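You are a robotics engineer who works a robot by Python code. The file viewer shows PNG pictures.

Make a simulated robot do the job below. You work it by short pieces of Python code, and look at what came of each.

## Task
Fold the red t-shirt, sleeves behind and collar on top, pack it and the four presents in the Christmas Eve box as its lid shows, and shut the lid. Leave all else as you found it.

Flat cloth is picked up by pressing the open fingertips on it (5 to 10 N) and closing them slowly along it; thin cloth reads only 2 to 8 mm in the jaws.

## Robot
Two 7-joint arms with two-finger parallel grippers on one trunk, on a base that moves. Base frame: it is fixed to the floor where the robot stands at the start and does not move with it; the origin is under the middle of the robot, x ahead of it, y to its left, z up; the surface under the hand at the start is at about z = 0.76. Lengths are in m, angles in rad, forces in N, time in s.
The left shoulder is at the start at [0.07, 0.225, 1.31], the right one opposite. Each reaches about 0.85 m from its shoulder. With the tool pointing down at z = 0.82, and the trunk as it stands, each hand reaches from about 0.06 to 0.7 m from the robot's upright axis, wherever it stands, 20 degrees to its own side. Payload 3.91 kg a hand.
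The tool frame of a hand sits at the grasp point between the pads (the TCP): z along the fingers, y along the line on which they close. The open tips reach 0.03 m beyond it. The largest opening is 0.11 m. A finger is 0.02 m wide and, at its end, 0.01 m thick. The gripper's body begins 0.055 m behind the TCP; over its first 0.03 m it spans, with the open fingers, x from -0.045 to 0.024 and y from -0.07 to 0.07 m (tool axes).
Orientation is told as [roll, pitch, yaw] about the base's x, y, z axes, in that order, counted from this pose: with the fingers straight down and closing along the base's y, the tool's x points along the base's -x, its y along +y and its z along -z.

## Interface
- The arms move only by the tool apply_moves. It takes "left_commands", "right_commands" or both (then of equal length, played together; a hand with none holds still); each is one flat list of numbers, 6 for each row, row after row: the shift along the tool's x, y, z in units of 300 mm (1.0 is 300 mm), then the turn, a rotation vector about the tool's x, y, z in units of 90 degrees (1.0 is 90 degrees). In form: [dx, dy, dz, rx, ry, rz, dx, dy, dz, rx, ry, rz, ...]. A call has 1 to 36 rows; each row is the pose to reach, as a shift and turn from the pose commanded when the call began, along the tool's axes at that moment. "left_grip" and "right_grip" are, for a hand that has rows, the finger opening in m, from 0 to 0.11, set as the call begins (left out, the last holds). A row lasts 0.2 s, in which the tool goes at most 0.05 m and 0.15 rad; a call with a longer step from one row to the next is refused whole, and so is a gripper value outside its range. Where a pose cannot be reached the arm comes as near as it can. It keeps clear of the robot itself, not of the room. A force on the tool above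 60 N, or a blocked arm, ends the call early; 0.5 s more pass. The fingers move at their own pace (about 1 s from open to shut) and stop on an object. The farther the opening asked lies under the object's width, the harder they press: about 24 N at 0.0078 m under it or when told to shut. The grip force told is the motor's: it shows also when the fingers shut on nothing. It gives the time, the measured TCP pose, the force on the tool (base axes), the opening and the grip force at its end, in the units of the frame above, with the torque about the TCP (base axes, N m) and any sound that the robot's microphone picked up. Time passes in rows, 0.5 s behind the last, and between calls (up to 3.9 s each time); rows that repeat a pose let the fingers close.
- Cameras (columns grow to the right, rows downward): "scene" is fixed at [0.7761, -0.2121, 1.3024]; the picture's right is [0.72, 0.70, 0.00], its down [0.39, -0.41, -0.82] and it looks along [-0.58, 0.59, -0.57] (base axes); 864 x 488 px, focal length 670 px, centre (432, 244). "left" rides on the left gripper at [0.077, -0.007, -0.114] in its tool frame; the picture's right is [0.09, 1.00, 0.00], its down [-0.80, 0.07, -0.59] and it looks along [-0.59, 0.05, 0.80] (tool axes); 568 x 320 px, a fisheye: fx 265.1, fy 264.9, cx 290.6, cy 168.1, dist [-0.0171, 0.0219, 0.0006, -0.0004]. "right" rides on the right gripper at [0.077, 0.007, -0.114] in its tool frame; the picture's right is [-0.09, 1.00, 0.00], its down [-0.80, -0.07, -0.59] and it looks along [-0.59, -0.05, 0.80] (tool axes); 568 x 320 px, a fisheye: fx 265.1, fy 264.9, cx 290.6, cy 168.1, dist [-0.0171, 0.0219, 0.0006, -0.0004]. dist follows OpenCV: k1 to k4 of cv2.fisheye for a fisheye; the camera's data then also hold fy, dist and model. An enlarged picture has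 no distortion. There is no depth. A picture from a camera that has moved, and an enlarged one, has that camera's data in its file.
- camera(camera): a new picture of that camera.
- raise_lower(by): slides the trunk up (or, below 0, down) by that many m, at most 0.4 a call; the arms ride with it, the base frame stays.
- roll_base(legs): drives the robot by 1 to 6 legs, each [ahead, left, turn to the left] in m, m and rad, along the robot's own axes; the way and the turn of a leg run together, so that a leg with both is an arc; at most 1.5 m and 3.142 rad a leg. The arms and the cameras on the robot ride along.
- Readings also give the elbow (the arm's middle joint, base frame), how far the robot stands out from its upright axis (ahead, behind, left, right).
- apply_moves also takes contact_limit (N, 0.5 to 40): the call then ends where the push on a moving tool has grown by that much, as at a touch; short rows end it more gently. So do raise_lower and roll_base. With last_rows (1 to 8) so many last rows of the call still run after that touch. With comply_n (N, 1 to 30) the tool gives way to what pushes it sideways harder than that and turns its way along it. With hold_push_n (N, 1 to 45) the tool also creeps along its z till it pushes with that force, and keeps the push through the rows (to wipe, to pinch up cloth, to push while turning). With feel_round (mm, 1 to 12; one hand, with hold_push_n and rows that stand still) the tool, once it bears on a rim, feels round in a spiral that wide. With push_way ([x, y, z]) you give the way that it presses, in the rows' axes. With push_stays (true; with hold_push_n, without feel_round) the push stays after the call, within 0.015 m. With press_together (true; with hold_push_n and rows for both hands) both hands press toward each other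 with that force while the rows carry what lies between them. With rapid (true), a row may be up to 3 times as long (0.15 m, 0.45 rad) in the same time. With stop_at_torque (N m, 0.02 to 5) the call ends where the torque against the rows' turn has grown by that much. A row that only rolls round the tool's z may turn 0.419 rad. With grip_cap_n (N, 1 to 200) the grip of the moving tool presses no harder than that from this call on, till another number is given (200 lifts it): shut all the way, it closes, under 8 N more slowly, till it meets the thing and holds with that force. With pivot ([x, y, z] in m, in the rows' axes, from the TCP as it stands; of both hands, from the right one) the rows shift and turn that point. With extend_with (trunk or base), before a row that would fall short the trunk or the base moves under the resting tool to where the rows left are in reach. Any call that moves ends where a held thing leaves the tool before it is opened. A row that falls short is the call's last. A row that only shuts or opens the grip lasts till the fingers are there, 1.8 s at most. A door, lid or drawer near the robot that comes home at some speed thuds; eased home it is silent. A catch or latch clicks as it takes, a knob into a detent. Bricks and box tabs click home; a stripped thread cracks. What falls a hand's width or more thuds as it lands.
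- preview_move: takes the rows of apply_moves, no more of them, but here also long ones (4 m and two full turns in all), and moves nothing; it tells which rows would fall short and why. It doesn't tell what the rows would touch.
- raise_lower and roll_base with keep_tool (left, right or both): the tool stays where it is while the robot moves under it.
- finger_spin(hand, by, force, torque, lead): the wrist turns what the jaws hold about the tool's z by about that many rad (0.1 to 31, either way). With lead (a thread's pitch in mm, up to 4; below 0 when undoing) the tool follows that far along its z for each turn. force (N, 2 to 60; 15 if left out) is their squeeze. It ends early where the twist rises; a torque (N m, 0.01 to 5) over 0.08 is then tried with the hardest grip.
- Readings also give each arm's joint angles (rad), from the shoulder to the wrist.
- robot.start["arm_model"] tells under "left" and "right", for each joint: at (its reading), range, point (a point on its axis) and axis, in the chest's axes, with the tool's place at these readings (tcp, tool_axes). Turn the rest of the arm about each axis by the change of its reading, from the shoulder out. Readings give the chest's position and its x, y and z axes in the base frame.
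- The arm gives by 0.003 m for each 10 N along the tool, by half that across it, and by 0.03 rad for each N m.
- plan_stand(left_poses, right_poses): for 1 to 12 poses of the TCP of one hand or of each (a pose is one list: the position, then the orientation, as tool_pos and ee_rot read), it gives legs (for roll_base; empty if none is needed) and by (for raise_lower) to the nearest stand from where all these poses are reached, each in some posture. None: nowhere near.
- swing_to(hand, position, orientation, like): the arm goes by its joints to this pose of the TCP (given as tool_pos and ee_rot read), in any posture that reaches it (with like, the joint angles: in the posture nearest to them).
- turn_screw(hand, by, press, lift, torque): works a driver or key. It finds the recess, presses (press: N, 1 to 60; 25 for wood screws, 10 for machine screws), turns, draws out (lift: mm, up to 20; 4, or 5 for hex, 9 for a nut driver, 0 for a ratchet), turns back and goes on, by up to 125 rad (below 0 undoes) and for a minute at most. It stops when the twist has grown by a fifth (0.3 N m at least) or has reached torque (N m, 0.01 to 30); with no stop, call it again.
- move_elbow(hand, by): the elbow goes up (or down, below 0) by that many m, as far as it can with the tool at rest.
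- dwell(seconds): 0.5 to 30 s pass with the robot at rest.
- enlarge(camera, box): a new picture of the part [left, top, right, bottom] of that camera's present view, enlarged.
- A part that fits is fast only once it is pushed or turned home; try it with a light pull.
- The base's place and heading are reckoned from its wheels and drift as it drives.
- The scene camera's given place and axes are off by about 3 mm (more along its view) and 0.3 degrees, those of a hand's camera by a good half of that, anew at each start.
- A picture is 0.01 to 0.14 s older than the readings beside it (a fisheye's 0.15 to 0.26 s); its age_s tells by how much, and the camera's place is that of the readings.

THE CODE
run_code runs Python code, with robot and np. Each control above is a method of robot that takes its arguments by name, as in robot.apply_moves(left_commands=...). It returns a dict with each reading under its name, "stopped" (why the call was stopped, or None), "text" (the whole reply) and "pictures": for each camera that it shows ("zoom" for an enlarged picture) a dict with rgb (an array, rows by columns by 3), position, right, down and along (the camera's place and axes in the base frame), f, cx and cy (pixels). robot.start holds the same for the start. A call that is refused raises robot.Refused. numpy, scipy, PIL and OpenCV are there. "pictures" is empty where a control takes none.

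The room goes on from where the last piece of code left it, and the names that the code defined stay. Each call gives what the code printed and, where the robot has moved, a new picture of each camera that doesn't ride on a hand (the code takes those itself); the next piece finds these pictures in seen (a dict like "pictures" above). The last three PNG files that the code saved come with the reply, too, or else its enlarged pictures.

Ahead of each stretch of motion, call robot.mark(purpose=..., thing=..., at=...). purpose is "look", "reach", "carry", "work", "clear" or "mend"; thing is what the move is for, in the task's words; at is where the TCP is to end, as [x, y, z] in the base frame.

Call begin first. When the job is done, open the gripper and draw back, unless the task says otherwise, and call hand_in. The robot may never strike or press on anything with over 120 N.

Request:
begin()

```text
The code runs in /workdir/runs/start0.
time: 0.0
left_tool_pos: [0.3436, 0.4713, 0.9699]
left_ee_rot: [-0.002, 0.002, 0.0]
left_force: [0.0, 0.0, 0.0]
left_torque: [0.0, 0.0, 0.0]
left_opening: 0.1102
left_grip_force: 0.0
left_joint angles: [-0.075, 1.806, -0.374, 1.925, -1.07, 0.07, 1.908]
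left_elbow: [0.093, 0.518, 1.372]
right_tool_pos: [0.3757, -0.0035, 0.9541]
right_ee_rot: [-0.004, 0.004, 0.002]
right_force: [0.0, 0.0, 0.0]
right_torque: [0.0, 0.0, 0.0]
right_opening: 0.1102
right_grip_force: 0.1
right_joint angles: [0.068, -0.017, -0.653, 1.939, 0.065, -2.005, 0.592]
right_elbow: [0.106, -0.208, 1.012]
trunk travel left (down, up): [-0.805, 0.135]
robot x, y, heading: [-0.0014, -0.0029, 0.002]
stands out: [0.43, 0.26, 0.59, 0.29]
chest position: [0.0034, 0.0029, 1.3102]
chest axes: [[1.0, 0.0, -0.0026], [0.0, 1.0, -0.0022], [0.0026, 0.0022, 1.0]]
at 0 s; pictures: scene
```

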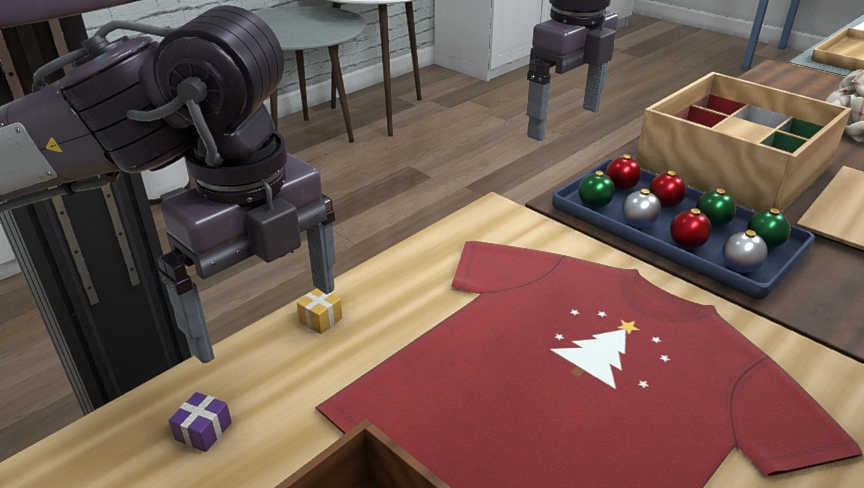

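```python
from PIL import Image
import json
print(robot.start.keys())
for c in ['left','right','scene']:
    r=robot.camera(camera=c)
    p=r['pictures'][c]
    print(c,{k:v for k,v in p.items() if k!='rgb'})
    im=Image.fromarray(p['rgb'])
    if c!='scene': im=im.resize((im.width*2,im.height*2),Image.LANCZOS)
    im.save(f'{c}.png')
print(robot.start['arm_model'])
print(robot.start['text'])
```

```text
dict_keys(['stopped', 'text', 'time', 'left_tool_pos', 'left_ee_rot', 'left_force', 'left_torque', 'left_opening', 'left_grip_force', 'left_joint angles', 'left_elbow', 'right_tool_pos', 'right_ee_rot', 'right_force', 'right_torque', 'right_opening', 'right_grip_force', 'right_joint angles', 'right_elbow', 'trunk travel left (down, up)', 'robot x, y, heading', 'stands out', 'chest position', 'chest axes', 'pictures', 'arm_model'])
left {'position': array([0.2669, 0.4655, 1.0845]), 'right': array([-8.810e-02,  9.961e-01, -7.000e-04]), 'down': array([0.8021, 0.0713, 0.5929]), 'along': array([ 0.5907,  0.0517, -0.8053]), 'f': 265.1, 'cx': 290.6, 'cy': 168.1, 'fy': 264.9, 'dist': array([-0.0171,  0.0219,  0.0006, -0.0004]), 'model': 'fisheye', 'age_s': 0.189}
right {'position': array([0.2984, 0.0034, 1.0686]), 'right': array([ 0.0868,  0.9962, -0.0029]), 'down': array([ 0.8034, -0.0683,  0.5914]), 'along': array([ 0.589 , -0.0537, -0.8064]), 'f': 265.1, 'cx': 290.6, 'cy': 168.1, 'fy': 264.9, 'dist': array([-0.0171,  0.0219,  0.0006, -0.0004]), 'model': 'fisheye', 'age_s': 0.207}
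scene {'position': array([ 0.7761, -0.2121,  1.3024]), 'right': array([0.7164, 0.6977, 0.    ]), 'down': array([ 0.3947, -0.4053, -0.8246]), 'along': array([-0.5753,  0.5907, -0.5657]), 'f': 670.4, 'cx': 432.0, 'cy': 244.0, 'age_s': 0.03}
{'left': {'at': [-0.07453, 1.80624, -0.3742, 1.9251, -1.07041, 0.06981, 1.90712], 'range': [[-1.15192, 2.96706], [-0.40143, 2.56563], [-2.56563, 2.56563], [0.03491, 2.51327], [-1.46608, 1.46608], [-2.00713, 2.00713], [-3.00197, 3.00197]], 'point': [[0.0666, 0.1521, 0.0007], [0.0666, 0.2221, 0.0009], [0.0681, 0.3096, 0.022], [0.0897, 0.5154, 0.0629], [0.336, 0.4612, -0.0715], [0.338, 0.4663, -0.1463], [0.3382, 0.4665, -0.2013]], 'axis': [[0.0, -1.0, -0.0022], [0.9974, 0.0002, -0.0719], [-0.0168, -0.9719, -0.2348], [-0.4297, 0.219, -0.876], [-0.329, -0.9414, -0.0741], [-0.944, 0.33, -0.0022], [-0.0035, -0.0033, 1.0]], 'slides': [False, False, False, False, False, False, False], 'tcp': [0.3386, 0.467, -0.3363], 'tool_axes': [[-1.0, 0.0, -0.0035], [0.0, 1.0, 0.0033], [0.0035, 0.0033, -1.0]]}, 'right': {'at': [0.06824, -0.01728, -0.65188, 1.93889, 0.06528, -2.00591, 0.59132], 'range': [[-1.15192, 2.96706], [-0.40143, 2.56563], [-2.56563, 2.56563], [0.03491, 2.51327], [-1.46608, 1.46608], [-2.00713, 2.00713], [-3.00197, 3.00197]], 'point': [[0.0666, -0.1579, 0.0], [0.0666, -0.2279, -0.0001], [0.073, -0.2261, -0.0899], [0.1037, -0.2099, -0.298], [0.3141, -0.0459, -0.1957], [0.3705, -0.008, -0.164], [0.3706, -0.0079, -0.219]], 'axis': [[0.0, -1.0, -0.0022], [-0.9975, 0.0002, -0.0707], [0.0707, 0.0195, -0.9973], [0.6061, -0.7949, 0.0274], [0.351, 0.2364, -0.906], [0.5583, -0.8297, -0.0002], [0.0015, 0.0012, -1.0]], 'slides': [False, False, False, False, False, False, False], 'tcp': [0.3708, -0.0078, -0.354], 'tool_axes': [[-1.0, -0.001, -0.0015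], [-0.001, 1.0, 0.0012], [0.0015, 0.0012, -1.0]]}}
time: 0.0
left_tool_pos: [0.3436, 0.4713, 0.9699]
left_ee_rot: [-0.002, 0.002, 0.0]
left_force: [0.0, 0.0, 0.0]
left_torque: [0.0, 0.0, 0.0]
left_opening: 0.1102
left_grip_force: 0.0
left_joint angles: [-0.075, 1.806, -0.374, 1.925, -1.07, 0.07, 1.908]
left_elbow: [0.093, 0.518, 1.372]
right_tool_pos: [0.3757, -0.0035, 0.9541]
right_ee_rot: [-0.004, 0.004, 0.002]
right_force: [0.0, 0.0, 0.0]
right_torque: [0.0, 0.0, 0.0]
right_opening: 0.1102
right_grip_force: 0.1
right_joint angles: [0.068, -0.017, -0.653, 1.939, 0.065, -2.005, 0.592]
right_elbow: [0.106, -0.208, 1.012]
trunk travel left (down, up): [-0.805, 0.135]
robot x, y, heading: [-0.0014, -0.0029, 0.002]
stands out: [0.43, 0.26, 0.59, 0.29]
chest position: [0.0034, 0.0029, 1.3102]
chest axes: [[1.0, 0.0, -0.0026], [0.0, 1.0, -0.0022], [0.0026, 0.0022, 1.0]]
at 0 s; pictures: left.png, right.png, scene.png
```

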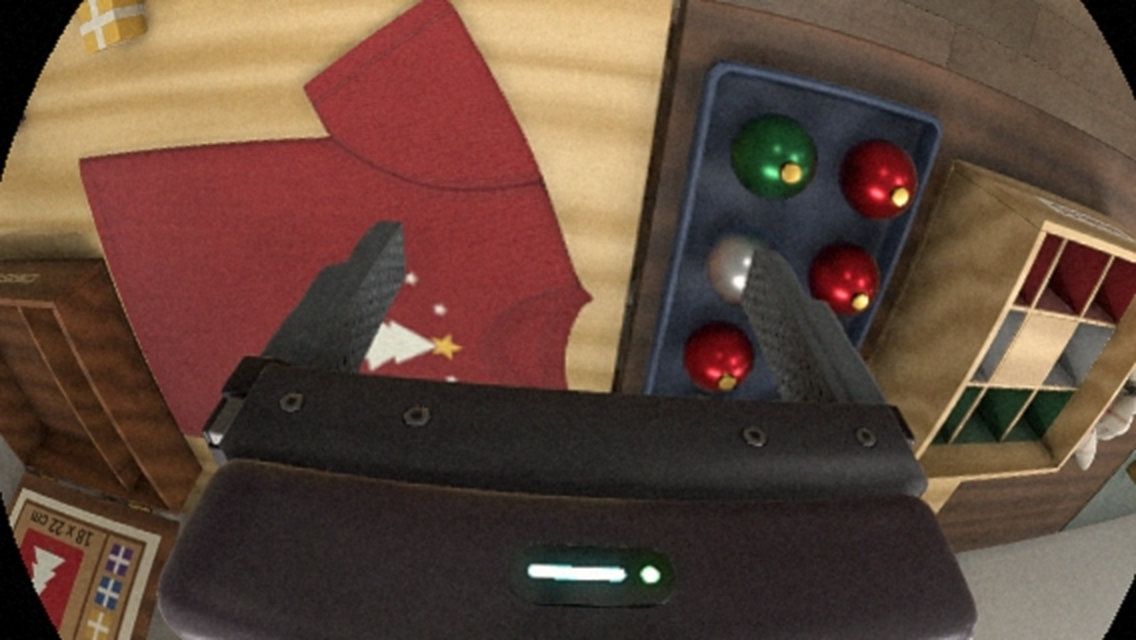

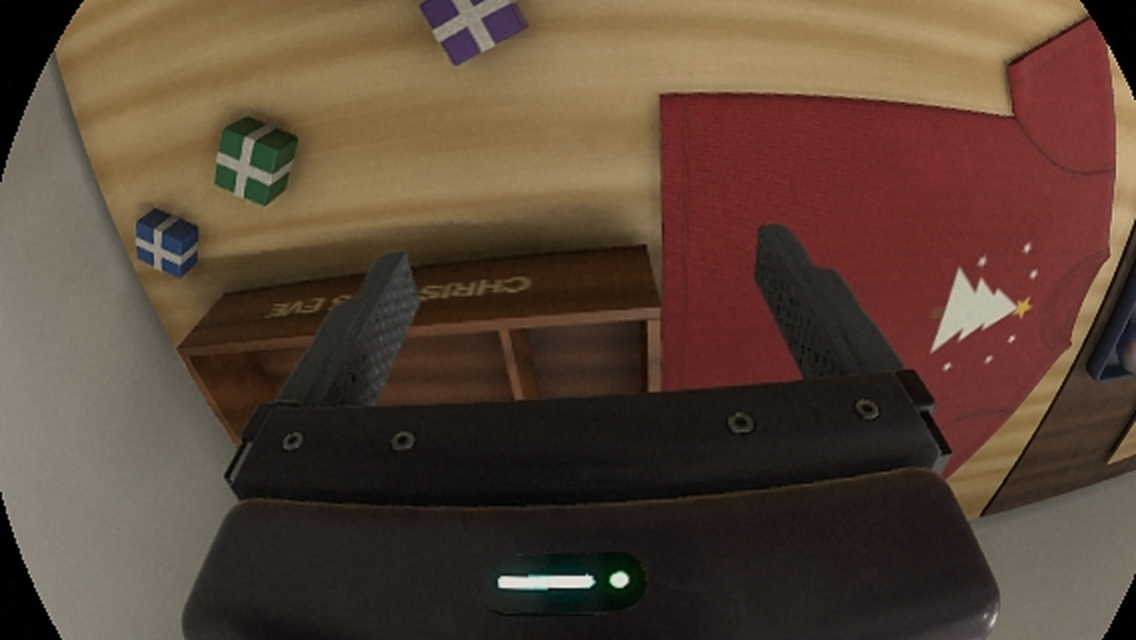

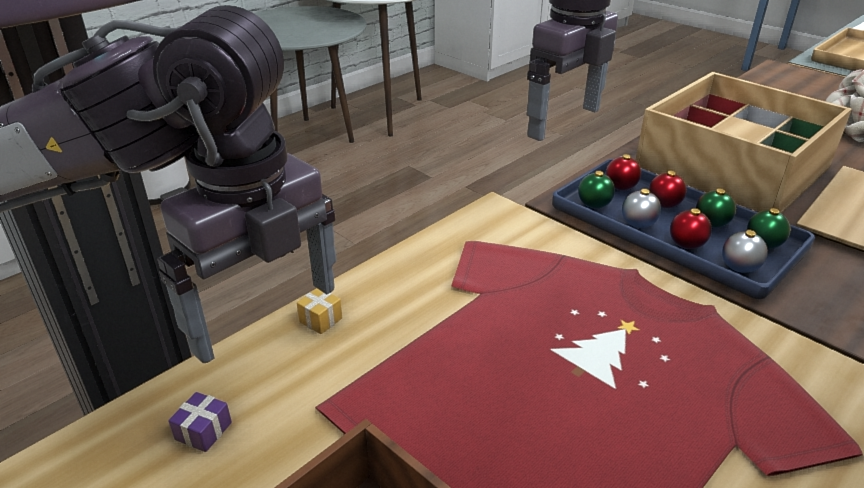

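```python
r=robot.enlarge(camera='left',box=[0,200,120,320]); p=r['pictures']['zoom']; print({k:v for k,v in p.items() if k!='rgb'},p['rgb'].shape)
Image.fromarray(p['rgb']).rotate(180).save('a.png')
r=robot.enlarge(camera='left',box=[0,100,160,280]); p=r['pictures']['zoom']; print({k:v for k,v in p.items() if k!='rgb'},p['rgb'].shape)
Image.fromarray(p['rgb']).rotate(180).save('b.png')
r=robot.enlarge(camera='right',box=[60,40,360,240]); p=r['pictures']['zoom']; print({k:v for k,v in p.items() if k!='rgb'},p['rgb'].shape)
Image.fromarray(p['rgb']).rotate(180).save('c.png')
```

```text
{'position': array([0.2669, 0.4655, 1.0845]), 'right': array([-8.810e-02,  9.961e-01, -7.000e-04]), 'down': array([0.8021, 0.0713, 0.5929]), 'along': array([ 0.5907,  0.0517, -0.8053]), 'f': 283.6, 'cx': 608.0, 'cy': -40.4, 'age_s': 0.189} (568, 568, 3)
{'position': array([0.2669, 0.4655, 1.0845]), 'right': array([-8.810e-02,  9.961e-01, -7.000e-04]), 'down': array([0.8021, 0.0713, 0.5929]), 'along': array([ 0.5907,  0.0517, -0.8053]), 'f': 217.9, 'cx': 467.1, 'cy': 100.5, 'age_s': 0.189} (568, 568, 3)
{'position': array([0.2984, 0.0034, 1.0686]), 'right': array([ 0.0868,  0.9962, -0.0029]), 'down': array([ 0.8034, -0.0683,  0.5914]), 'along': array([ 0.589 , -0.0537, -0.8064]), 'f': 349.1, 'cx': 465.6, 'cy': 346.4, 'age_s': 0.207} (568, 568, 3)
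at 0 s; pictures: a.png, b.png, c.png
```

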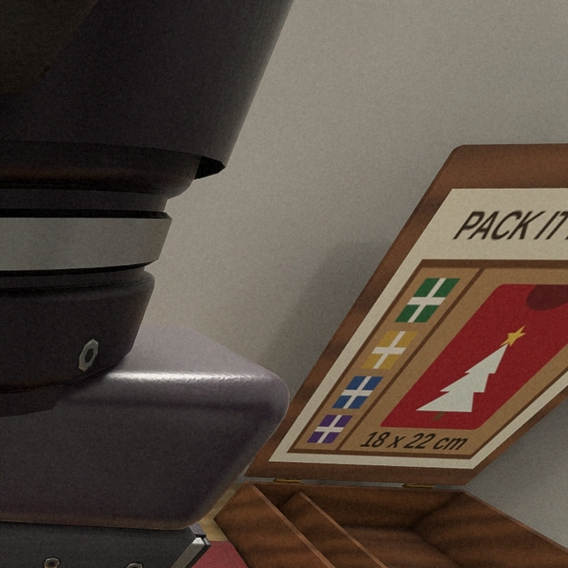

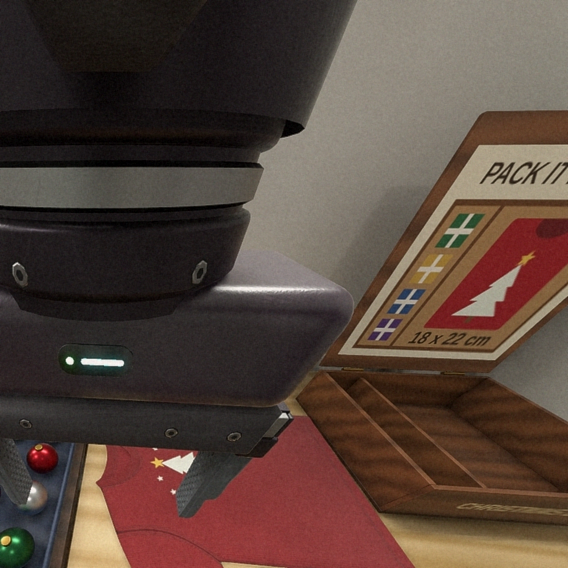

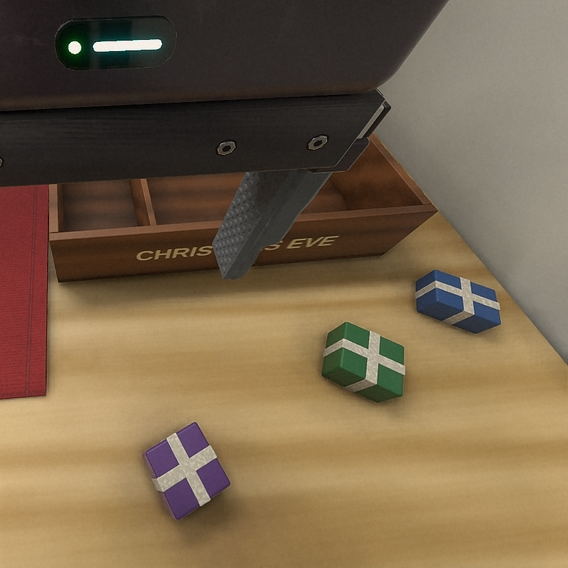

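```python
import cv2
def zoom(cam,box,name=None,rot=False):
    r=robot.enlarge(camera=cam,box=box); p=r['pictures']['zoom']
    if name:
        im=Image.fromarray(p['rgb'])
        if rot: im=im.rotate(180)
        im.save(name)
    return p
def cam(c):
    return robot.camera(camera=c)['pictures'][c]
def ray(p,u,v):
    if p.get('model')=='fisheye':
        K=np.array([[p['f'],0,p['cx']],[0,p['fy'],p['cy']],[0,0,1]])
        x=(u-p['cx'])/p['f']; y=(v-p['cy'])/p['fy']
        td=np.hypot(x,y); th=td; k=p['dist']
        for _ in range(20):
            th=td/(1+k[0]*th**2+k[1]*th**4+k[2]*th**6+k[3]*th**8)
        s=np.sin(th)/max(td,1e-9)
        d=x*s*np.array(p['right'])+y*s*np.array(p['down'])+np.cos(th)*np.array(p['along'])
    else:
        d=(u-p['cx'])/p['f']*np.array(p['right'])+(v-p['cy'])/p['f']*np.array(p['down'])+np.array(p['along'])
    return np.array(p['position']),d/np.linalg.norm(d)
def onz(p,u,v,z=0.76):
    o,d=ray(p,u,v); return o+d*(z-o[2])/d[2]
def proj(p,P):
    P=np.asarray(P,float); q=P-np.array(p['position'])
    x=q@np.array(p['right']); y=q@np.array(p['down']); z=q@np.array(p['along'])
    if p.get('model')=='fisheye':
        r=np.hypot(x,y); th=np.arctan2(r,z); k=p['dist']
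        td=th*(1+k[0]*th**2+k[1]*th**4+k[2]*th**6+k[3]*th**8)
        s=td/np.maximum(r,1e-9)
        return np.stack([p['cx']+p['f']*x*s,p['cy']+p['fy']*y*s],-1)
    zz=np.where(z>1e-6,z,np.nan)
    return np.stack([p['cx']+p['f']*x/zz,p['cy']+p['f']*y/zz],-1)
def tri(obs):
    A=np.zeros((3,3));b=np.zeros(3)
    R=[ray(*o) for o in obs]
    for o,d in R:
        M=np.eye(3)-np.outer(d,d);A+=M;b+=M@o
    X=np.linalg.solve(A,b)
    return X,[round(float(np.linalg.norm(np.cross(X-o,d))),4) for o,d in R]
def ortho(p,z=0.76,xr=(0.1,0.9),yr=(-0.45,0.6),res=0.001,grid=True):
    # picture up = +x, left = +y
    xs=np.arange(xr[1],xr[0],-res); ys=np.arange(yr[1],yr[0],-res)
    X,Y=np.meshgrid(xs,ys,indexing='ij')
    uv=proj(p,np.stack([X,Y,np.full_like(X,z)],-1))
    uv=np.nan_to_num(uv,nan=-10).astype(np.float32)
    im=cv2.remap(p['rgb'],uv[...,0],uv[...,1],cv2.INTER_CUBIC)
    if grid: im=addgrid(im,xr,yr,res)
    return im
def addgrid(im,xr,yr,res,step=0.05):
    im=im.copy(); ov=im.copy()
    for x in np.arange(np.ceil(xr[0]/step)*step,xr[1],step):
        r=int(round((xr[1]-x)/res)); cv2.line(ov,(0,r),(im.shape[1],r),(0,255,255),1)
    for y in np.arange(np.ceil(yr[0]/step)*step,yr[1],step):
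        c=int(round((yr[1]-y)/res)); cv2.line(ov,(c,0),(c,im.shape[0]),(0,255,255),1)
    im=cv2.addWeighted(im,0.75,ov,0.25,0)
    for x in np.arange(np.ceil(xr[0]/step)*step,xr[1],step):
        r=int(round((xr[1]-x)/res)); cv2.putText(im,f'{x:.2f}',(2,r-2),0,0.4,(255,255,255),1)
    for y in np.arange(np.ceil(yr[0]/step)*step,yr[1],step):
        c=int(round((yr[1]-y)/res)); cv2.putText(im,f'{y:.2f}',(c+2,12),0,0.4,(255,255,255),1)
    return im
def save(a,n): Image.fromarray(a).save(n)
S0=cam('scene');L0=cam('left');R0=cam('right')
save(ortho(S0),'a.png')
Lz1=zoom('left',[0,240,90,320],'b.png',True)
print({k:v for k,v in Lz1.items() if k!='rgb'})
save(ortho(L0),'c.png')
```

```text
{'position': array([0.2669, 0.4655, 1.0845]), 'right': array([-8.810e-02,  9.961e-01, -7.000e-04]), 'down': array([0.8021, 0.0713, 0.5929]), 'along': array([ 0.5907,  0.0517, -0.8053]), 'f': 316.8, 'cx': 679.2, 'cy': -111.5, 'age_s': 0.189}
at 0 s; pictures: a.png, b.png, c.png
```

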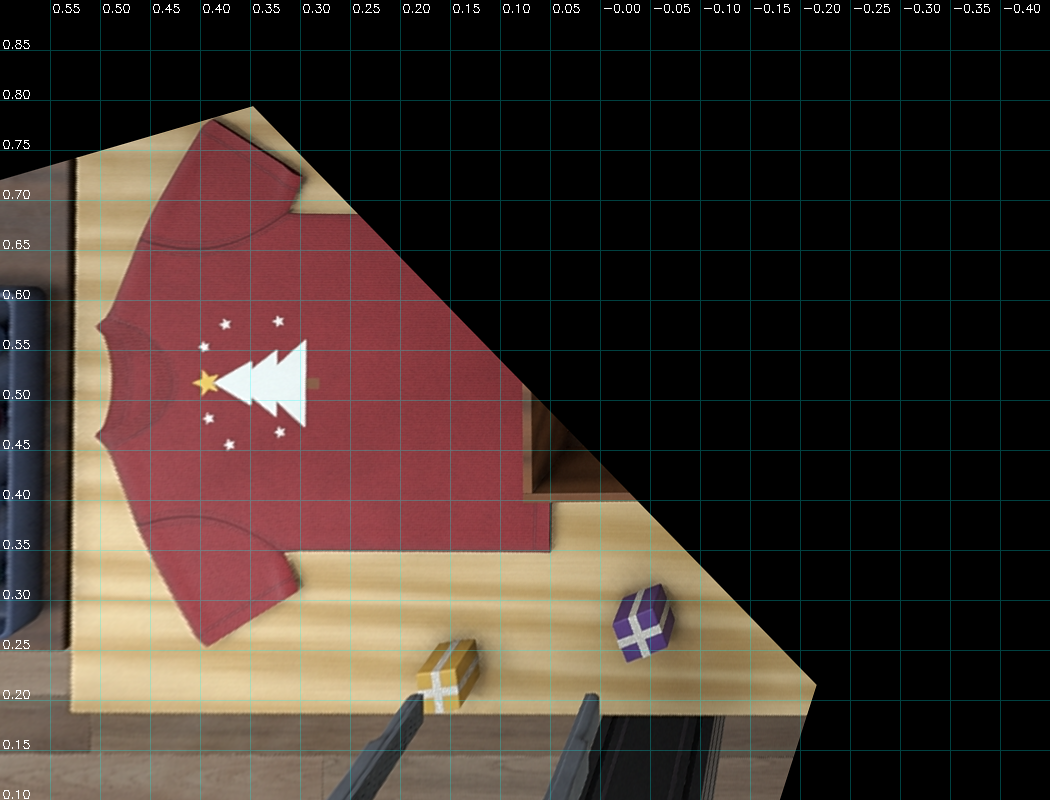

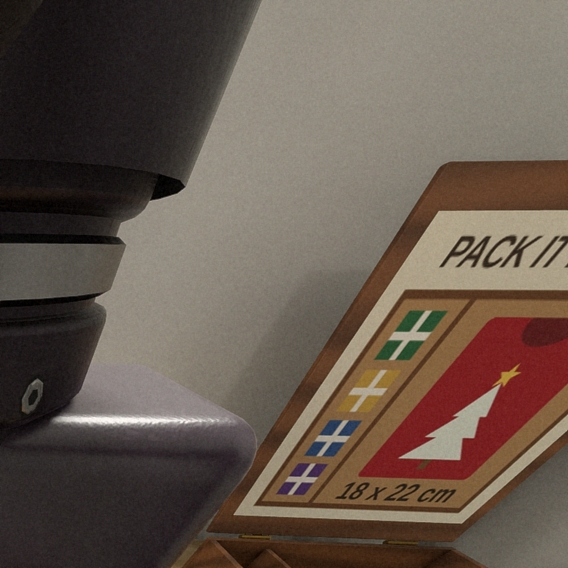

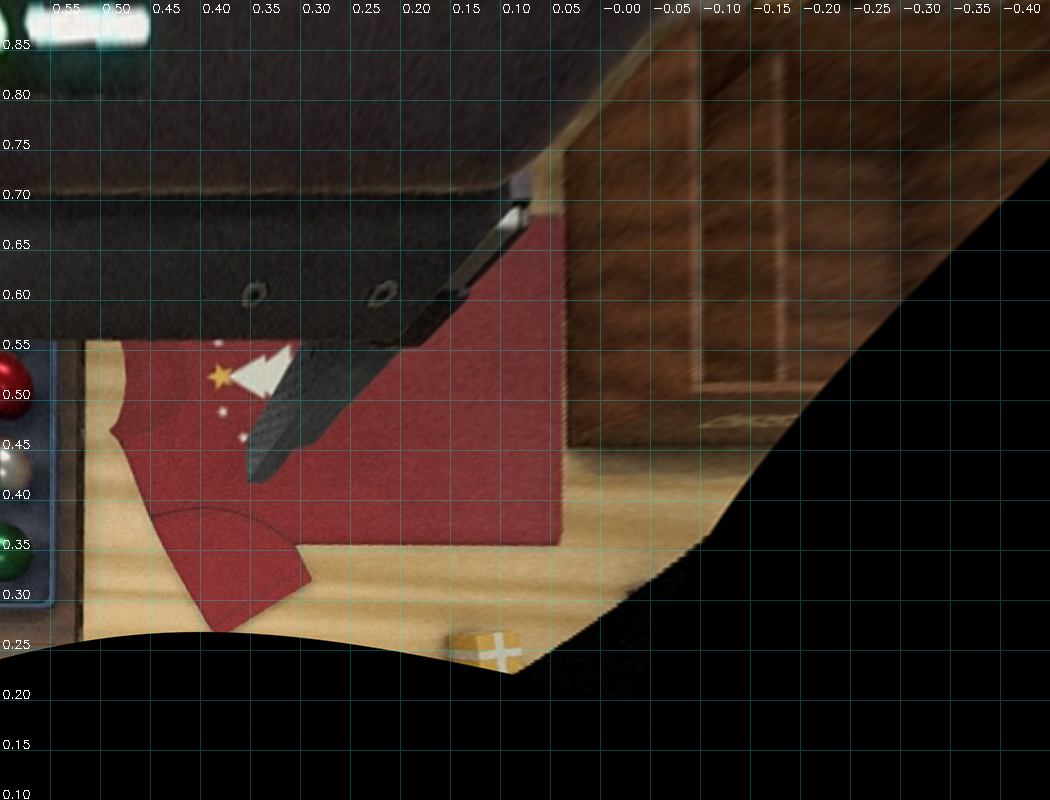

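```python
Lz=zoom('left',[30,0,330,230],'a.png')
Rz=zoom('right',[310,0,568,250],'b.png')
Sz=zoom('scene',[300,230,750,488],'c.png')
for p in (Lz,Rz,Sz): print({k:v for k,v in p.items() if k!='rgb'},p['rgb'].shape)
```

```text
{'position': array([0.2669, 0.4655, 1.0845]), 'right': array([-8.810e-02,  9.961e-01, -7.000e-04]), 'down': array([0.8021, 0.0713, 0.5929]), 'along': array([ 0.5907,  0.0517, -0.8053]), 'f': 226.4, 'cx': 485.4, 'cy': 485.4, 'age_s': 0.189} (568, 568, 3)
{'position': array([0.2984, 0.0034, 1.0686]), 'right': array([ 0.0868,  0.9962, -0.0029]), 'down': array([ 0.8034, -0.0683,  0.5914]), 'along': array([ 0.589 , -0.0537, -0.8064]), 'f': 212.3, 'cx': 112.5, 'cy': 455.1, 'age_s': 0.207} (568, 568, 3)
{'position': array([ 0.7761, -0.2121,  1.3024]), 'right': array([0.7164, 0.6977, 0.    ]), 'down': array([ 0.3947, -0.4053, -0.8246]), 'along': array([-0.5753,  0.5907, -0.5657]), 'f': 1268.0, 'cx': 256.1, 'cy': 26.5, 'age_s': 0.03} (488, 864, 3)
at 0 s; pictures: a.png, b.png, c.png
```

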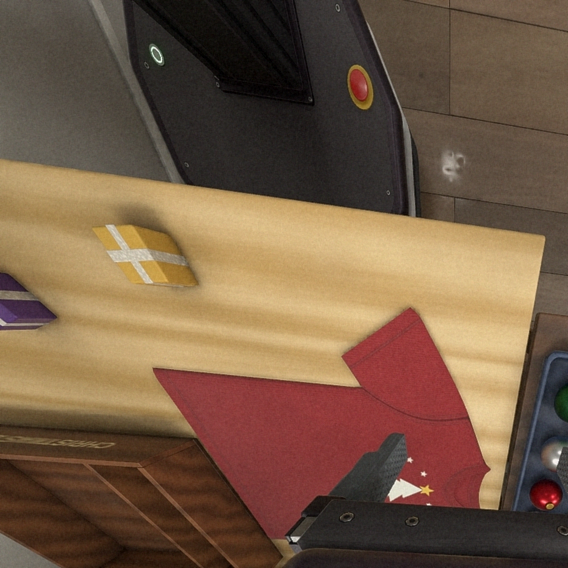

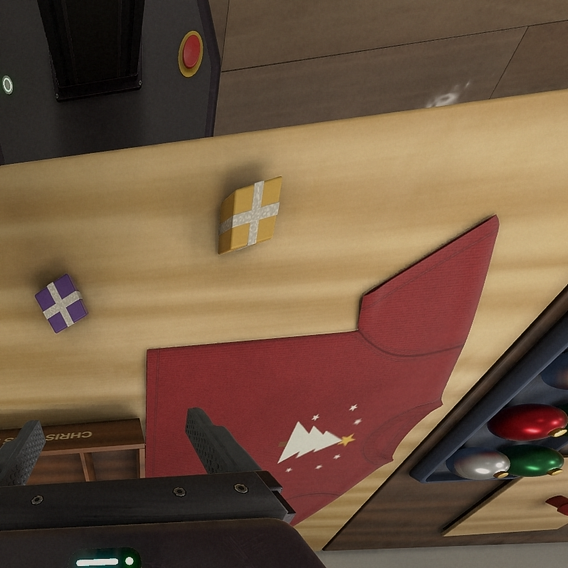

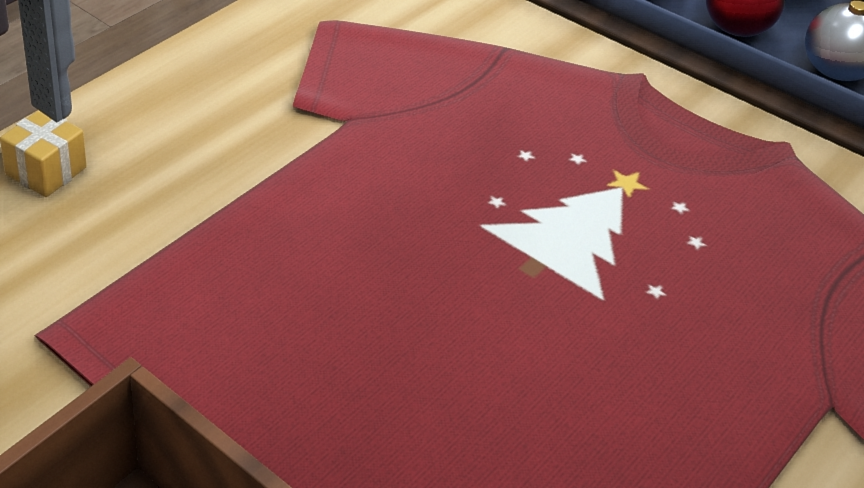

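```python
F={'star':[(Lz,426.5,490),(Rz,347.5,440),(Sz,628,183)],
'hemnear':[(Lz,153,368),(Rz,147,350),(Sz,35,337)],
'armpit':[(Lz,360,387),(Rz,358,330),(Sz,345,123)],
'cufftop':[(Lz,412,307),(Rz,496,215),(Sz,320,22)],
'cuffbot':[(Lz,342,355),(Rz,362,296),(Sz,293,104)],
'neck':[(Lz,490,470),(Rz,442,403),(Sz,642,73)],
'boxcorner':[(Lz,143,467),(Rz,145,444),(Sz,132,357)],
'yellowtop':[(Lz,130,256),(Rz,254,215),(Sz,42,131)],
}
for k,v in F.items():
    X,e=tri(v); print(k,X.round(4),e, tri(v[:2])[0].round(4))
```

```text
star [0.5223 0.3827 0.7652] [0.0015, 0.0027, 0.0034] [0.5234 0.3818 0.7625]
hemnear [0.3547 0.0452 0.7638] [0.0016, 0.0025, 0.0022] [0.3558 0.0432 0.7602]
armpit [0.3546 0.3054 0.7649] [0.0004, 0.0025, 0.0024] [0.3553 0.3045 0.7623]
cufftop [0.2636 0.3826 0.7649] [0.0006, 0.0035, 0.0033] [0.2641 0.3823 0.7609]
cuffbot [0.3186 0.2921 0.7659] [0.0009, 0.005, 0.0047] [0.3196 0.2903 0.7607]
neck [0.4686 0.4915 0.7646] [0.0008, 0.0044, 0.0046] [0.4698 0.4911 0.7605]
boxcorner [0.4561 0.0351 0.8358] [0.0047, 0.0035, 0.0036] [0.4602 0.0327 0.8307]
yellowtop [0.2488 0.1356 0.7944] [0.002, 0.0042, 0.0043] [0.2492 0.1332 0.7898]
at 0 s; pictures: none, as the robot has not moved
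```

```python
zoom('scene',[730,400,864,488],'a.png')
zoom('scene',[600,250,744,340],'b.png')
zoom('scene',[290,380,434,470],'c.png')
```

```text
at 0 s; pictures: a.png, b.png, c.png
```

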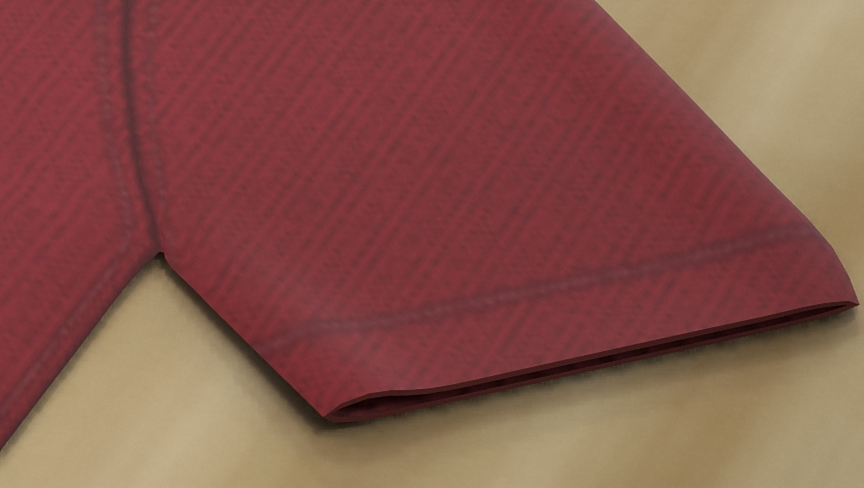

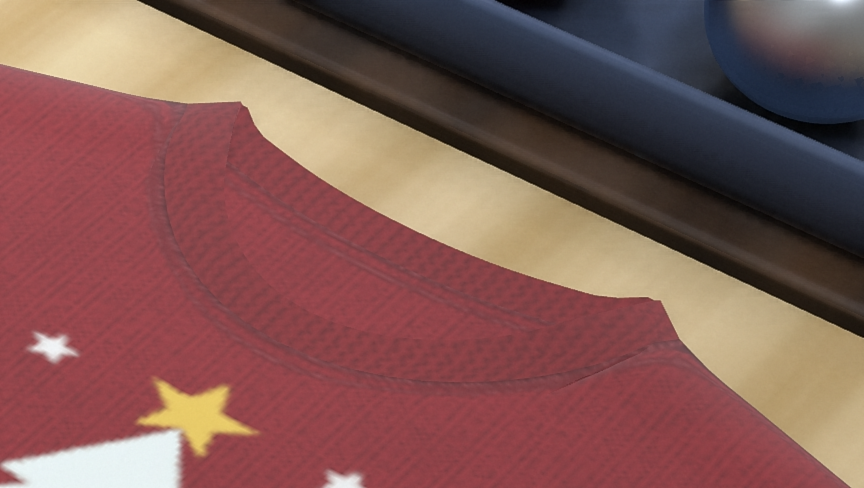

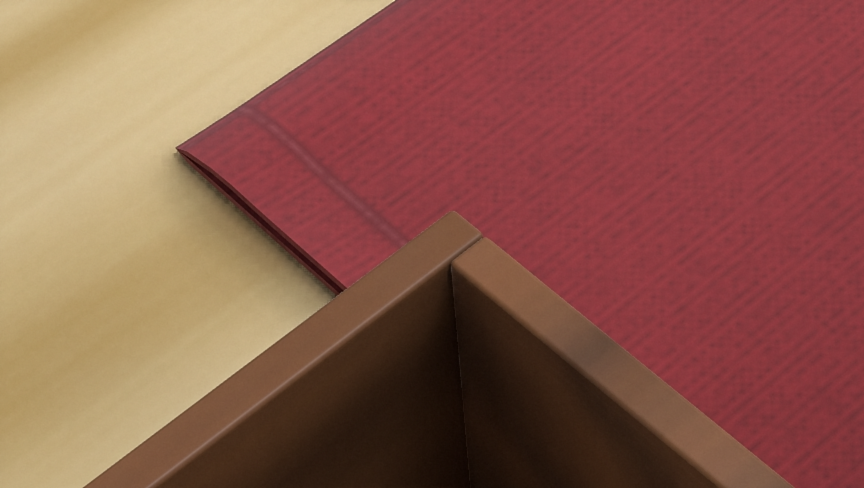

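```python
A1=zoom('left',[0,130,40,320],'a.png',True)
A2=zoom('right',[0,0,200,320],'b.png',True)
A3=zoom('right',[400,100,568,320],'c.png',True)
for p in (A1,A2,A3): print({k:v for k,v in p.items() if k in('f','cx','cy')})
```

```text
{'f': 237.1, 'cx': 508.2, 'cy': 59.5}
{'f': 132.4, 'cx': 283.8, 'cy': 283.8}
{'f': 220.3, 'cx': 95.4, 'cy': 95.4}
at 0 s; pictures: a.png, b.png, c.png
```

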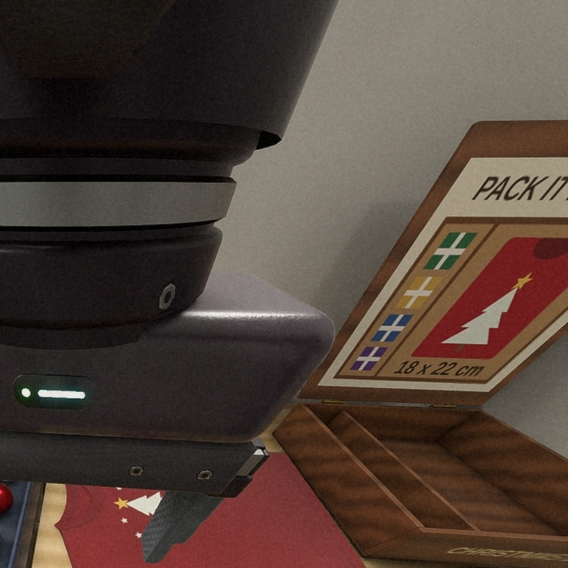

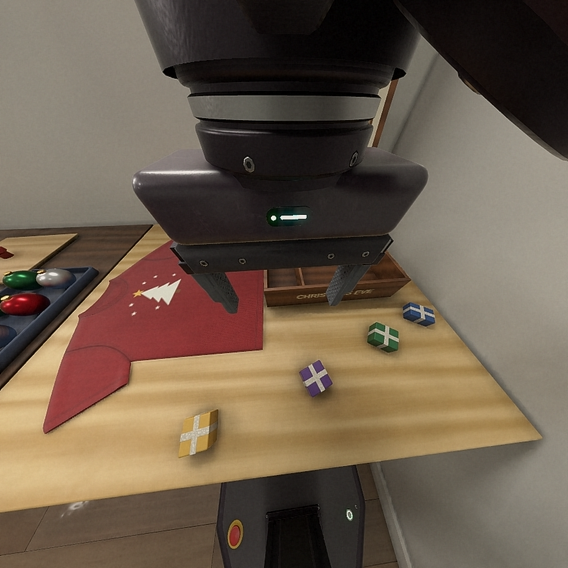

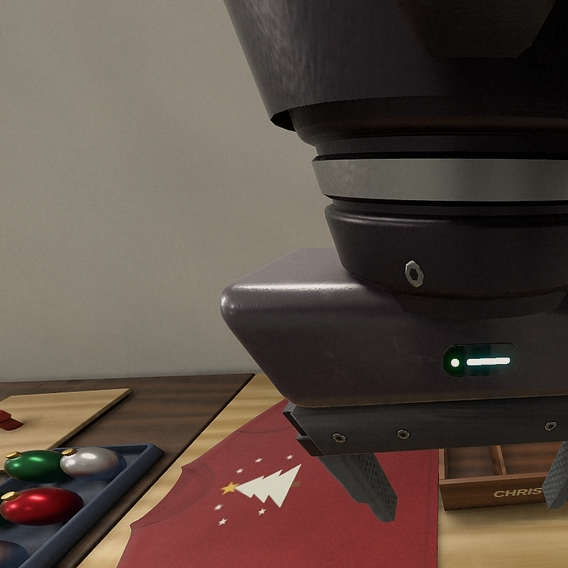

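```python
def unrot(p,u,v):
    h,w=p['rgb'].shape[:2]; return (p,w-1-u,h-1-v)
print('table near right',onz(*unrot(A2,541,437),0.758))
print('table right edge',onz(*unrot(A2,410,280),0.758), onz(*unrot(A2,470,352),0.758))
print('table far left',onz(*unrot(A2,155,224),0.758),onz(*unrot(A3,255,374),0.758))
print('table near left',onz(Lz,545,236,0.758))
print('wall base', onz(*unrot(A2,400,567),0), onz(*unrot(A2,372,465),0))
save(np.vstack([ortho(A2,z=0.76,xr=(0.15,0.6),yr=(-0.42,0.55)),ortho(R0,z=0.76,xr=(0.15,0.6),yr=(-0.42,0.55))]),'a.png')
B1=zoom('right',[80,110,340,215]); 
Image.fromarray(B1['rgb']).rotate(180).resize((1136,1136),Image.LANCZOS).save('b.png')
B2=zoom('left',[0,110,110,320]); 
Image.fromarray(B2['rgb']).rotate(180).resize((1136,1136),Image.LANCZOS).save('c.png')
```

```text
table near right [ 0.19124414 -0.3962101   0.758     ]
table right edge [ 0.50510051 -0.39380373  0.758     ] [ 0.31213242 -0.39512176  0.758     ]
table far left [0.88694216 0.50533103 0.758     ] [0.88315623 0.5116673  0.758     ]
table near left [0.19614845 0.51818815 0.758     ]
wall base [-0.32561203 -0.40212516  0.        ] [-0.07996942 -0.41178235  0.        ]
at 0 s; pictures: a.png, b.png, c.png
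```

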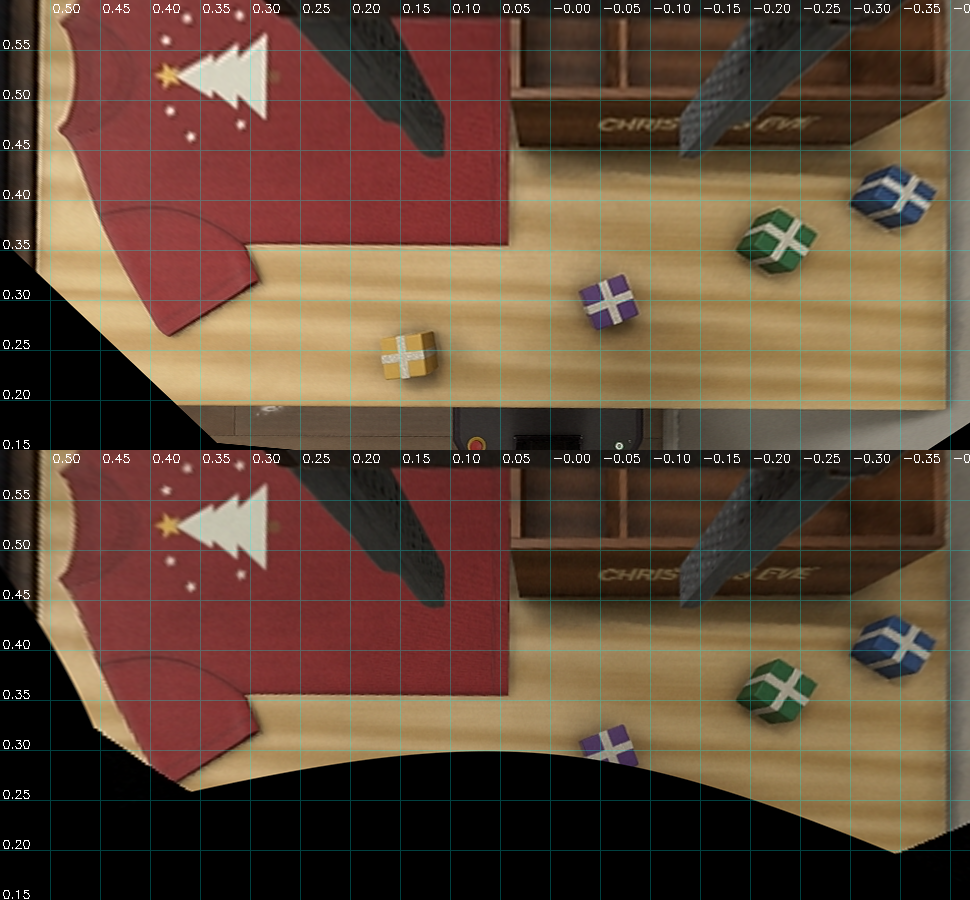

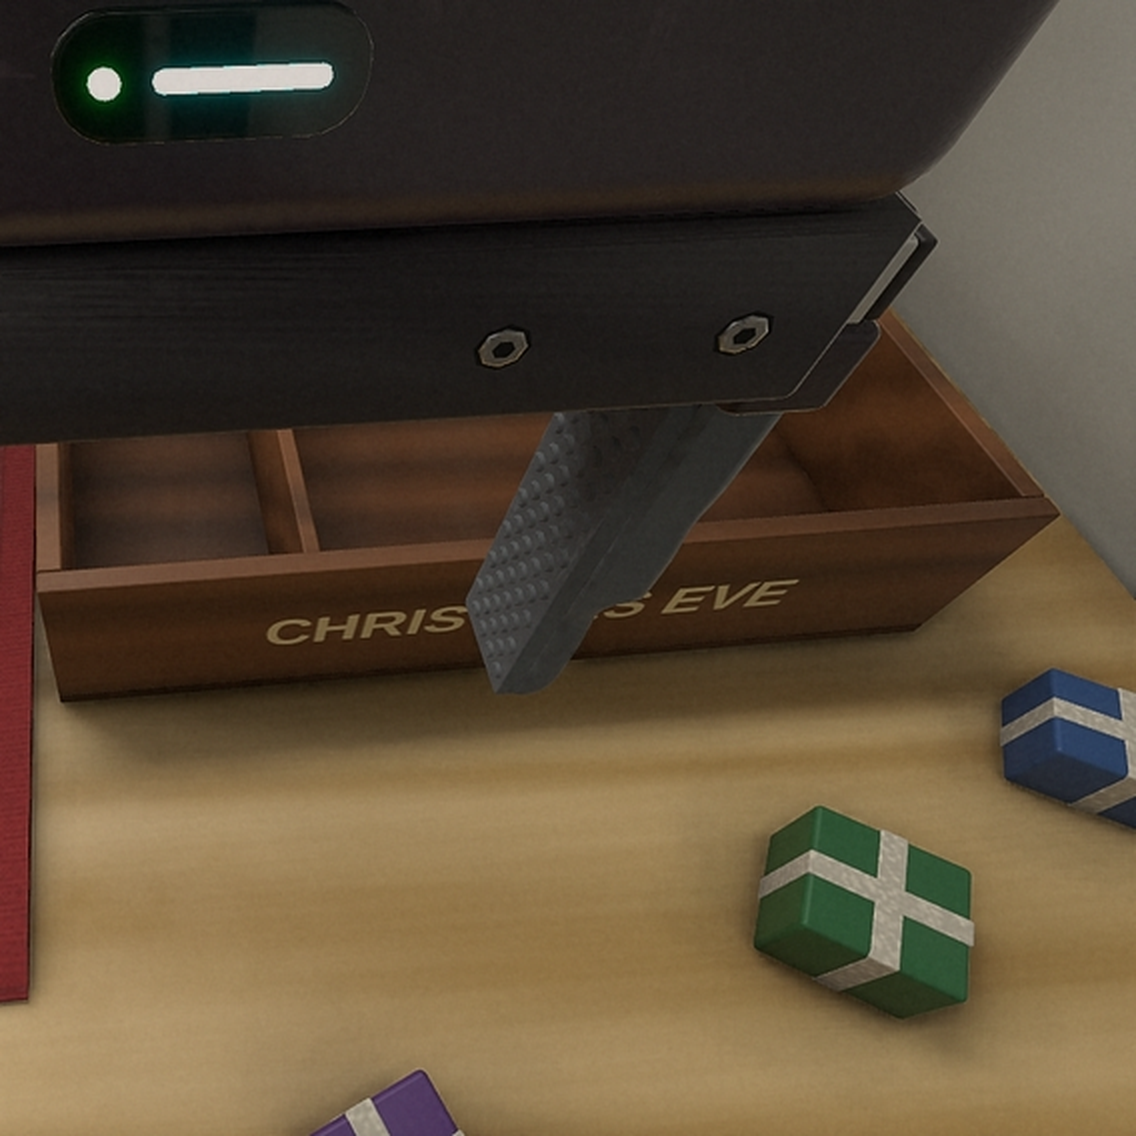

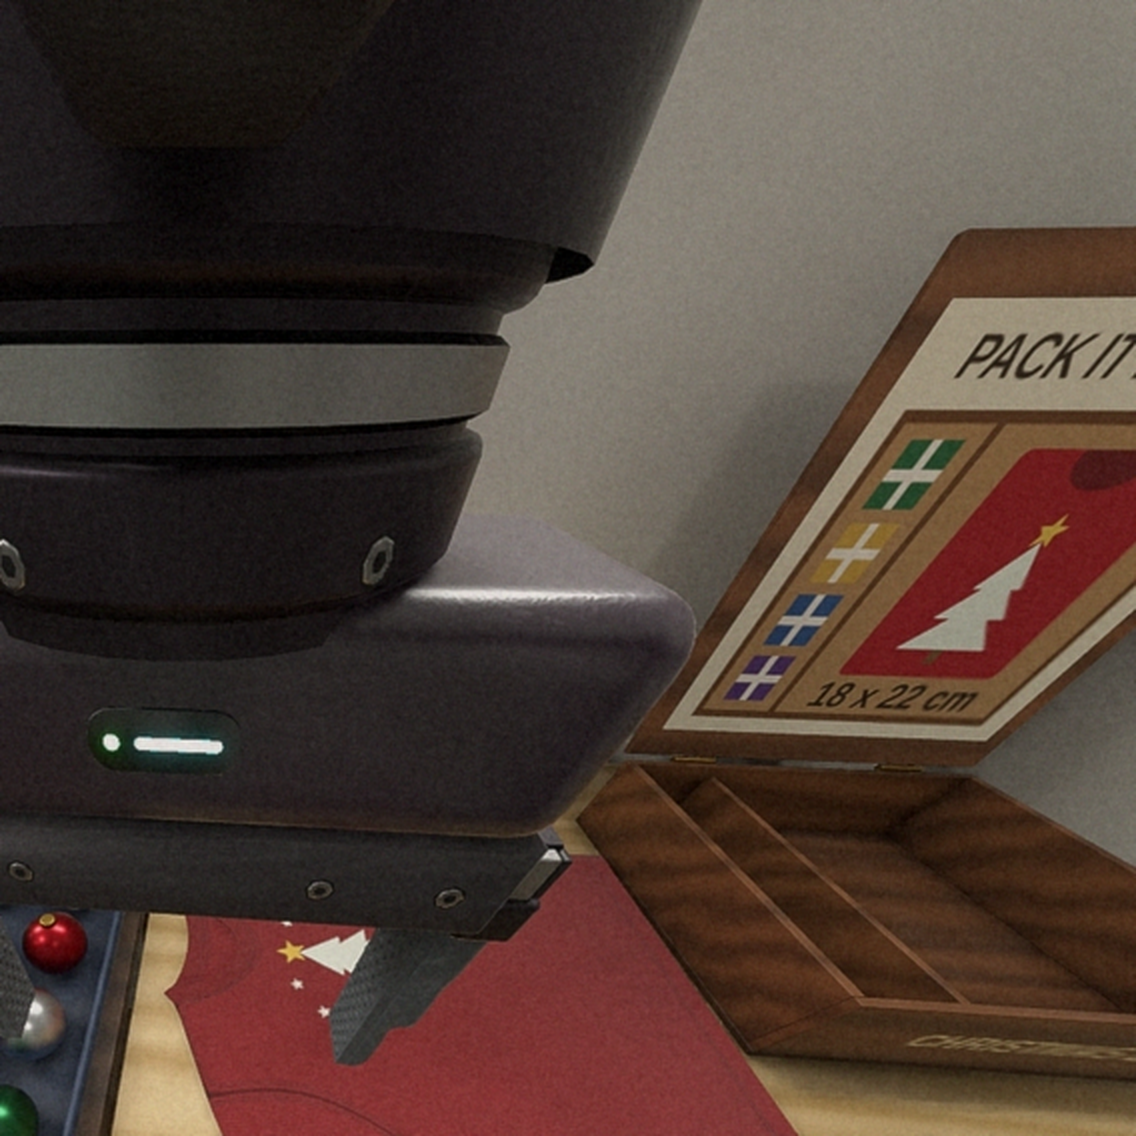

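```python
def u2(p,u,v): # from rotated 2x picture
    return (p,567-(u-0.5)/2,567-(v-0.5)/2)
def onplane(p,u,v,ax,val):
    o,d=ray(p,u,v); return o+d*(val-o[ax])/d[ax]
zt=0.758
bl=onz(*u2(B1,60,702),zt); br=onz(*u2(B1,915,631),zt)
print('bottom near left/right',bl,br)
print('top near left',onplane(*u2(B1,37,592),0,bl[0]),'top near right',onplane(*u2(B1,1060,514),0,br[0]))
print('tri top near left',tri([u2(B1,37,592),u2(B2,856,1008)]))
print('tri bot near left',tri([u2(B1,60,702),u2(B2,752,1053)]))
ztop=0.832
print('inner near left',onz(*u2(B1,62,570),ztop),'inner near right',onz(*u2(B1,1022,497),ztop))
print('divider near',tri([u2(B1,311,552),u2(B2,962,1001)]))
print('left cam: top far left',onz(*u2(B2,632,765),ztop),'top far right',onz(*u2(B2,972,777),ztop),'bot far left',onz(*u2(B2,577,819),zt), 'near',onz(*u2(B2,752,1053),zt),onz(*u2(B2,856,1008),ztop))
print('divider far',onz(*u2(B2,712,779),0.812))
print('lid bottom left',onplane(*u2(B2,626,752),1,0.031),'lid top left',onplane(*u2(B2,965,229),1,0.031))
print('lid in right cam', [onplane(*unrot(A2,u,v),1,-0.30) for u,v in [(397,80),(378,146)]])
print('floor far right',onz(*u2(B2,893,829),0.766))
```

```text
bottom near left/right [0.45494073 0.03179572 0.758     ] [ 0.45699421 -0.3023329   0.758     ]
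top near left [0.45494073 0.03149219 0.83266281] top near right [ 0.45699421 -0.30086367  0.83273637]
tri top near left (array([0.45596259, 0.03178435, 0.82942233]), [0.0009, 0.0009])
tri bot near left (array([0.45353839, 0.03148428, 0.76189112]), [0.0005, 0.0005])
inner near left [0.46292071 0.02382375 0.832     ] inner near right [ 0.46533535 -0.2938929   0.832     ]
divider near (array([ 0.47212703, -0.05758887,  0.82092574]), [0.001, 0.001])
left cam: top far left [0.74276564 0.03312411 0.832     ] top far right [ 0.75015431 -0.2955192   0.832     ] bot far left [0.75425288 0.03114719 0.758     ] near [0.45637249 0.02596503 0.758     ] [0.45289744 0.03701351 0.832     ]
divider far [ 0.75923427 -0.07277032  0.812     ]
lid bottom left [0.76353194 0.031      0.83462712] lid top left [0.82814904 0.031      1.12904472]
lid in right cam [array([ 0.82084488, -0.3       ,  1.09961642]), array([ 0.79070231, -0.3       ,  0.99925382])]
floor far right [ 0.75504113 -0.30508375  0.766     ]
at 0 s; pictures: none, as the robot has not moved
```

```python
import os
print(os.cpu_count())
from scipy.spatial.transform import Rotation as Rot
from scipy.optimize import least_squares
AM=robot.start['arm_model']
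R0T=np.diag([-1.,1,-1])
def rpy2R(rpy): return Rot.from_euler('xyz',rpy).as_matrix()@R0T
def R2rpy(R): return Rot.from_matrix(R@R0T.T).as_euler('xyz')
def rotm(a,t):
    a=np.asarray(a,float); a=a/np.linalg.norm(a); K=np.array([[0,-a[2],a[1]],[a[2],0,-a[0]],[-a[1],a[0],0]])
    return np.eye(3)+np.sin(t)*K+(1-np.cos(t))*K@K
def fk(h,q):
    m=AM[h]; R=np.eye(3); t=np.zeros(3); pts=[]; axs=[]
    for i in range(7):
        p=np.array(m['point'][i]); pts.append(R@p+t); axs.append(R@np.array(m['axis'][i]))
        Ri=rotm(m['axis'][i],q[i]-m['at'][i]); t=t+R@(p-Ri@p); R=R@Ri
    return R@np.array(m['tcp'])+t, R@np.array(m['tool_axes']).T, np.array(pts), np.array(axs)
for h in ('left','right'):
    p,R,pts,_=fk(h,robot.start[h+'_joint angles']); print(p+robot.start['chest position'],R2rpy(R),pts[3]+robot.start['chest position'])
r=robot.preview_move(right_commands=[-0.2,0.2,0.5,0,0,1.0])
print(r)
print(robot.plan_stand(left_poses=[[0.432,0.46,0.79,0,0,-1.57],[0.3,0.46,1.15,0,0,-1.57],[0.64,0.46,0.79,0,0,-1.57]],right_poses=[[0.432,0.06,0.79,0,0,1.57],[0.3,0.06,1.15,0,0,1.57],[0.64,0.06,0.79,0,0,1.57]]))
try:
    import numba; print('numba')
except Exception as e: print(e)
import shutil; print(shutil.which('gcc'),shutil.which('g++'))
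```

```text
2
[0.34201748 0.46977938 0.97376906] [ 0.00278284 -0.00357203  0.00090429] [0.09312547 0.51831438 1.37302243]
[ 0.37402941 -0.00459302  0.95609189] [ 0.00131826 -0.00218979  0.00167332] [ 0.10701528 -0.20706611  1.01218547]
{'stopped': None, 'text': "right hand would fall short: row 1 (row 1: the arm would meet the robot's body; short by 0.037 m and 0.332 rad; the last pose is in reach with the trunk moved by 0.05 m; with extend_with the robot looks for a place from which the rows are in reach)", 'right hand would fall short': "row 1 (row 1: the arm would meet the robot's body; short by 0.037 m and 0.332 rad; the last pose is in reach with the trunk moved by 0.05 m; with extend_with the robot looks for a place from which the rows are in reach)", 'pictures': {}}
{'stopped': None, 'text': 'legs: [[0.075, 0.075, 0.0]]\nby: -0.1', 'legs': [[0.075, 0.075, 0.0]], 'by': -0.1, 'pictures': {}}
No module named 'numba'
None None
at 0 s; pictures: scene
```

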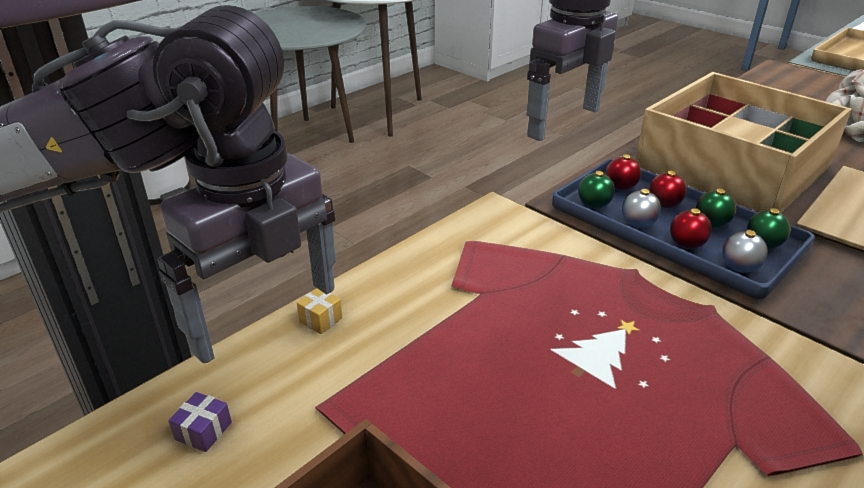

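```python
print('estop',tri([(Lz,360,87),(Rz,190,53)]))
print('mast foot corner',tri([(Lz,313,102),(Rz,141,89)]))
print('green',tri([(Lz,155,55),(Rz,7,85)]))
W1=zoom('left',[0,0,568,320]); 
Image.fromarray(W1['rgb']).rotate(180).resize((1136,1136),Image.LANCZOS).save('a.png')
W2=zoom('left',[150,0,420,30]); 
Image.fromarray(W2['rgb']).rotate(180).resize((1136,1136),Image.LANCZOS).save('b.png')
zoom('scene',[0,0,500,488],'c.png')
```

```text
estop (array([-0.07740266,  0.18711414,  0.26248359]), [0.0009, 0.0009])
mast foot corner (array([-0.04911181,  0.09049516,  0.2639432 ]), [0.0017, 0.0017])
green (array([-0.07344772, -0.18364309,  0.26919782]), [0.0003, 0.0003])
at 0 s; pictures: a.png, b.png, c.png
```

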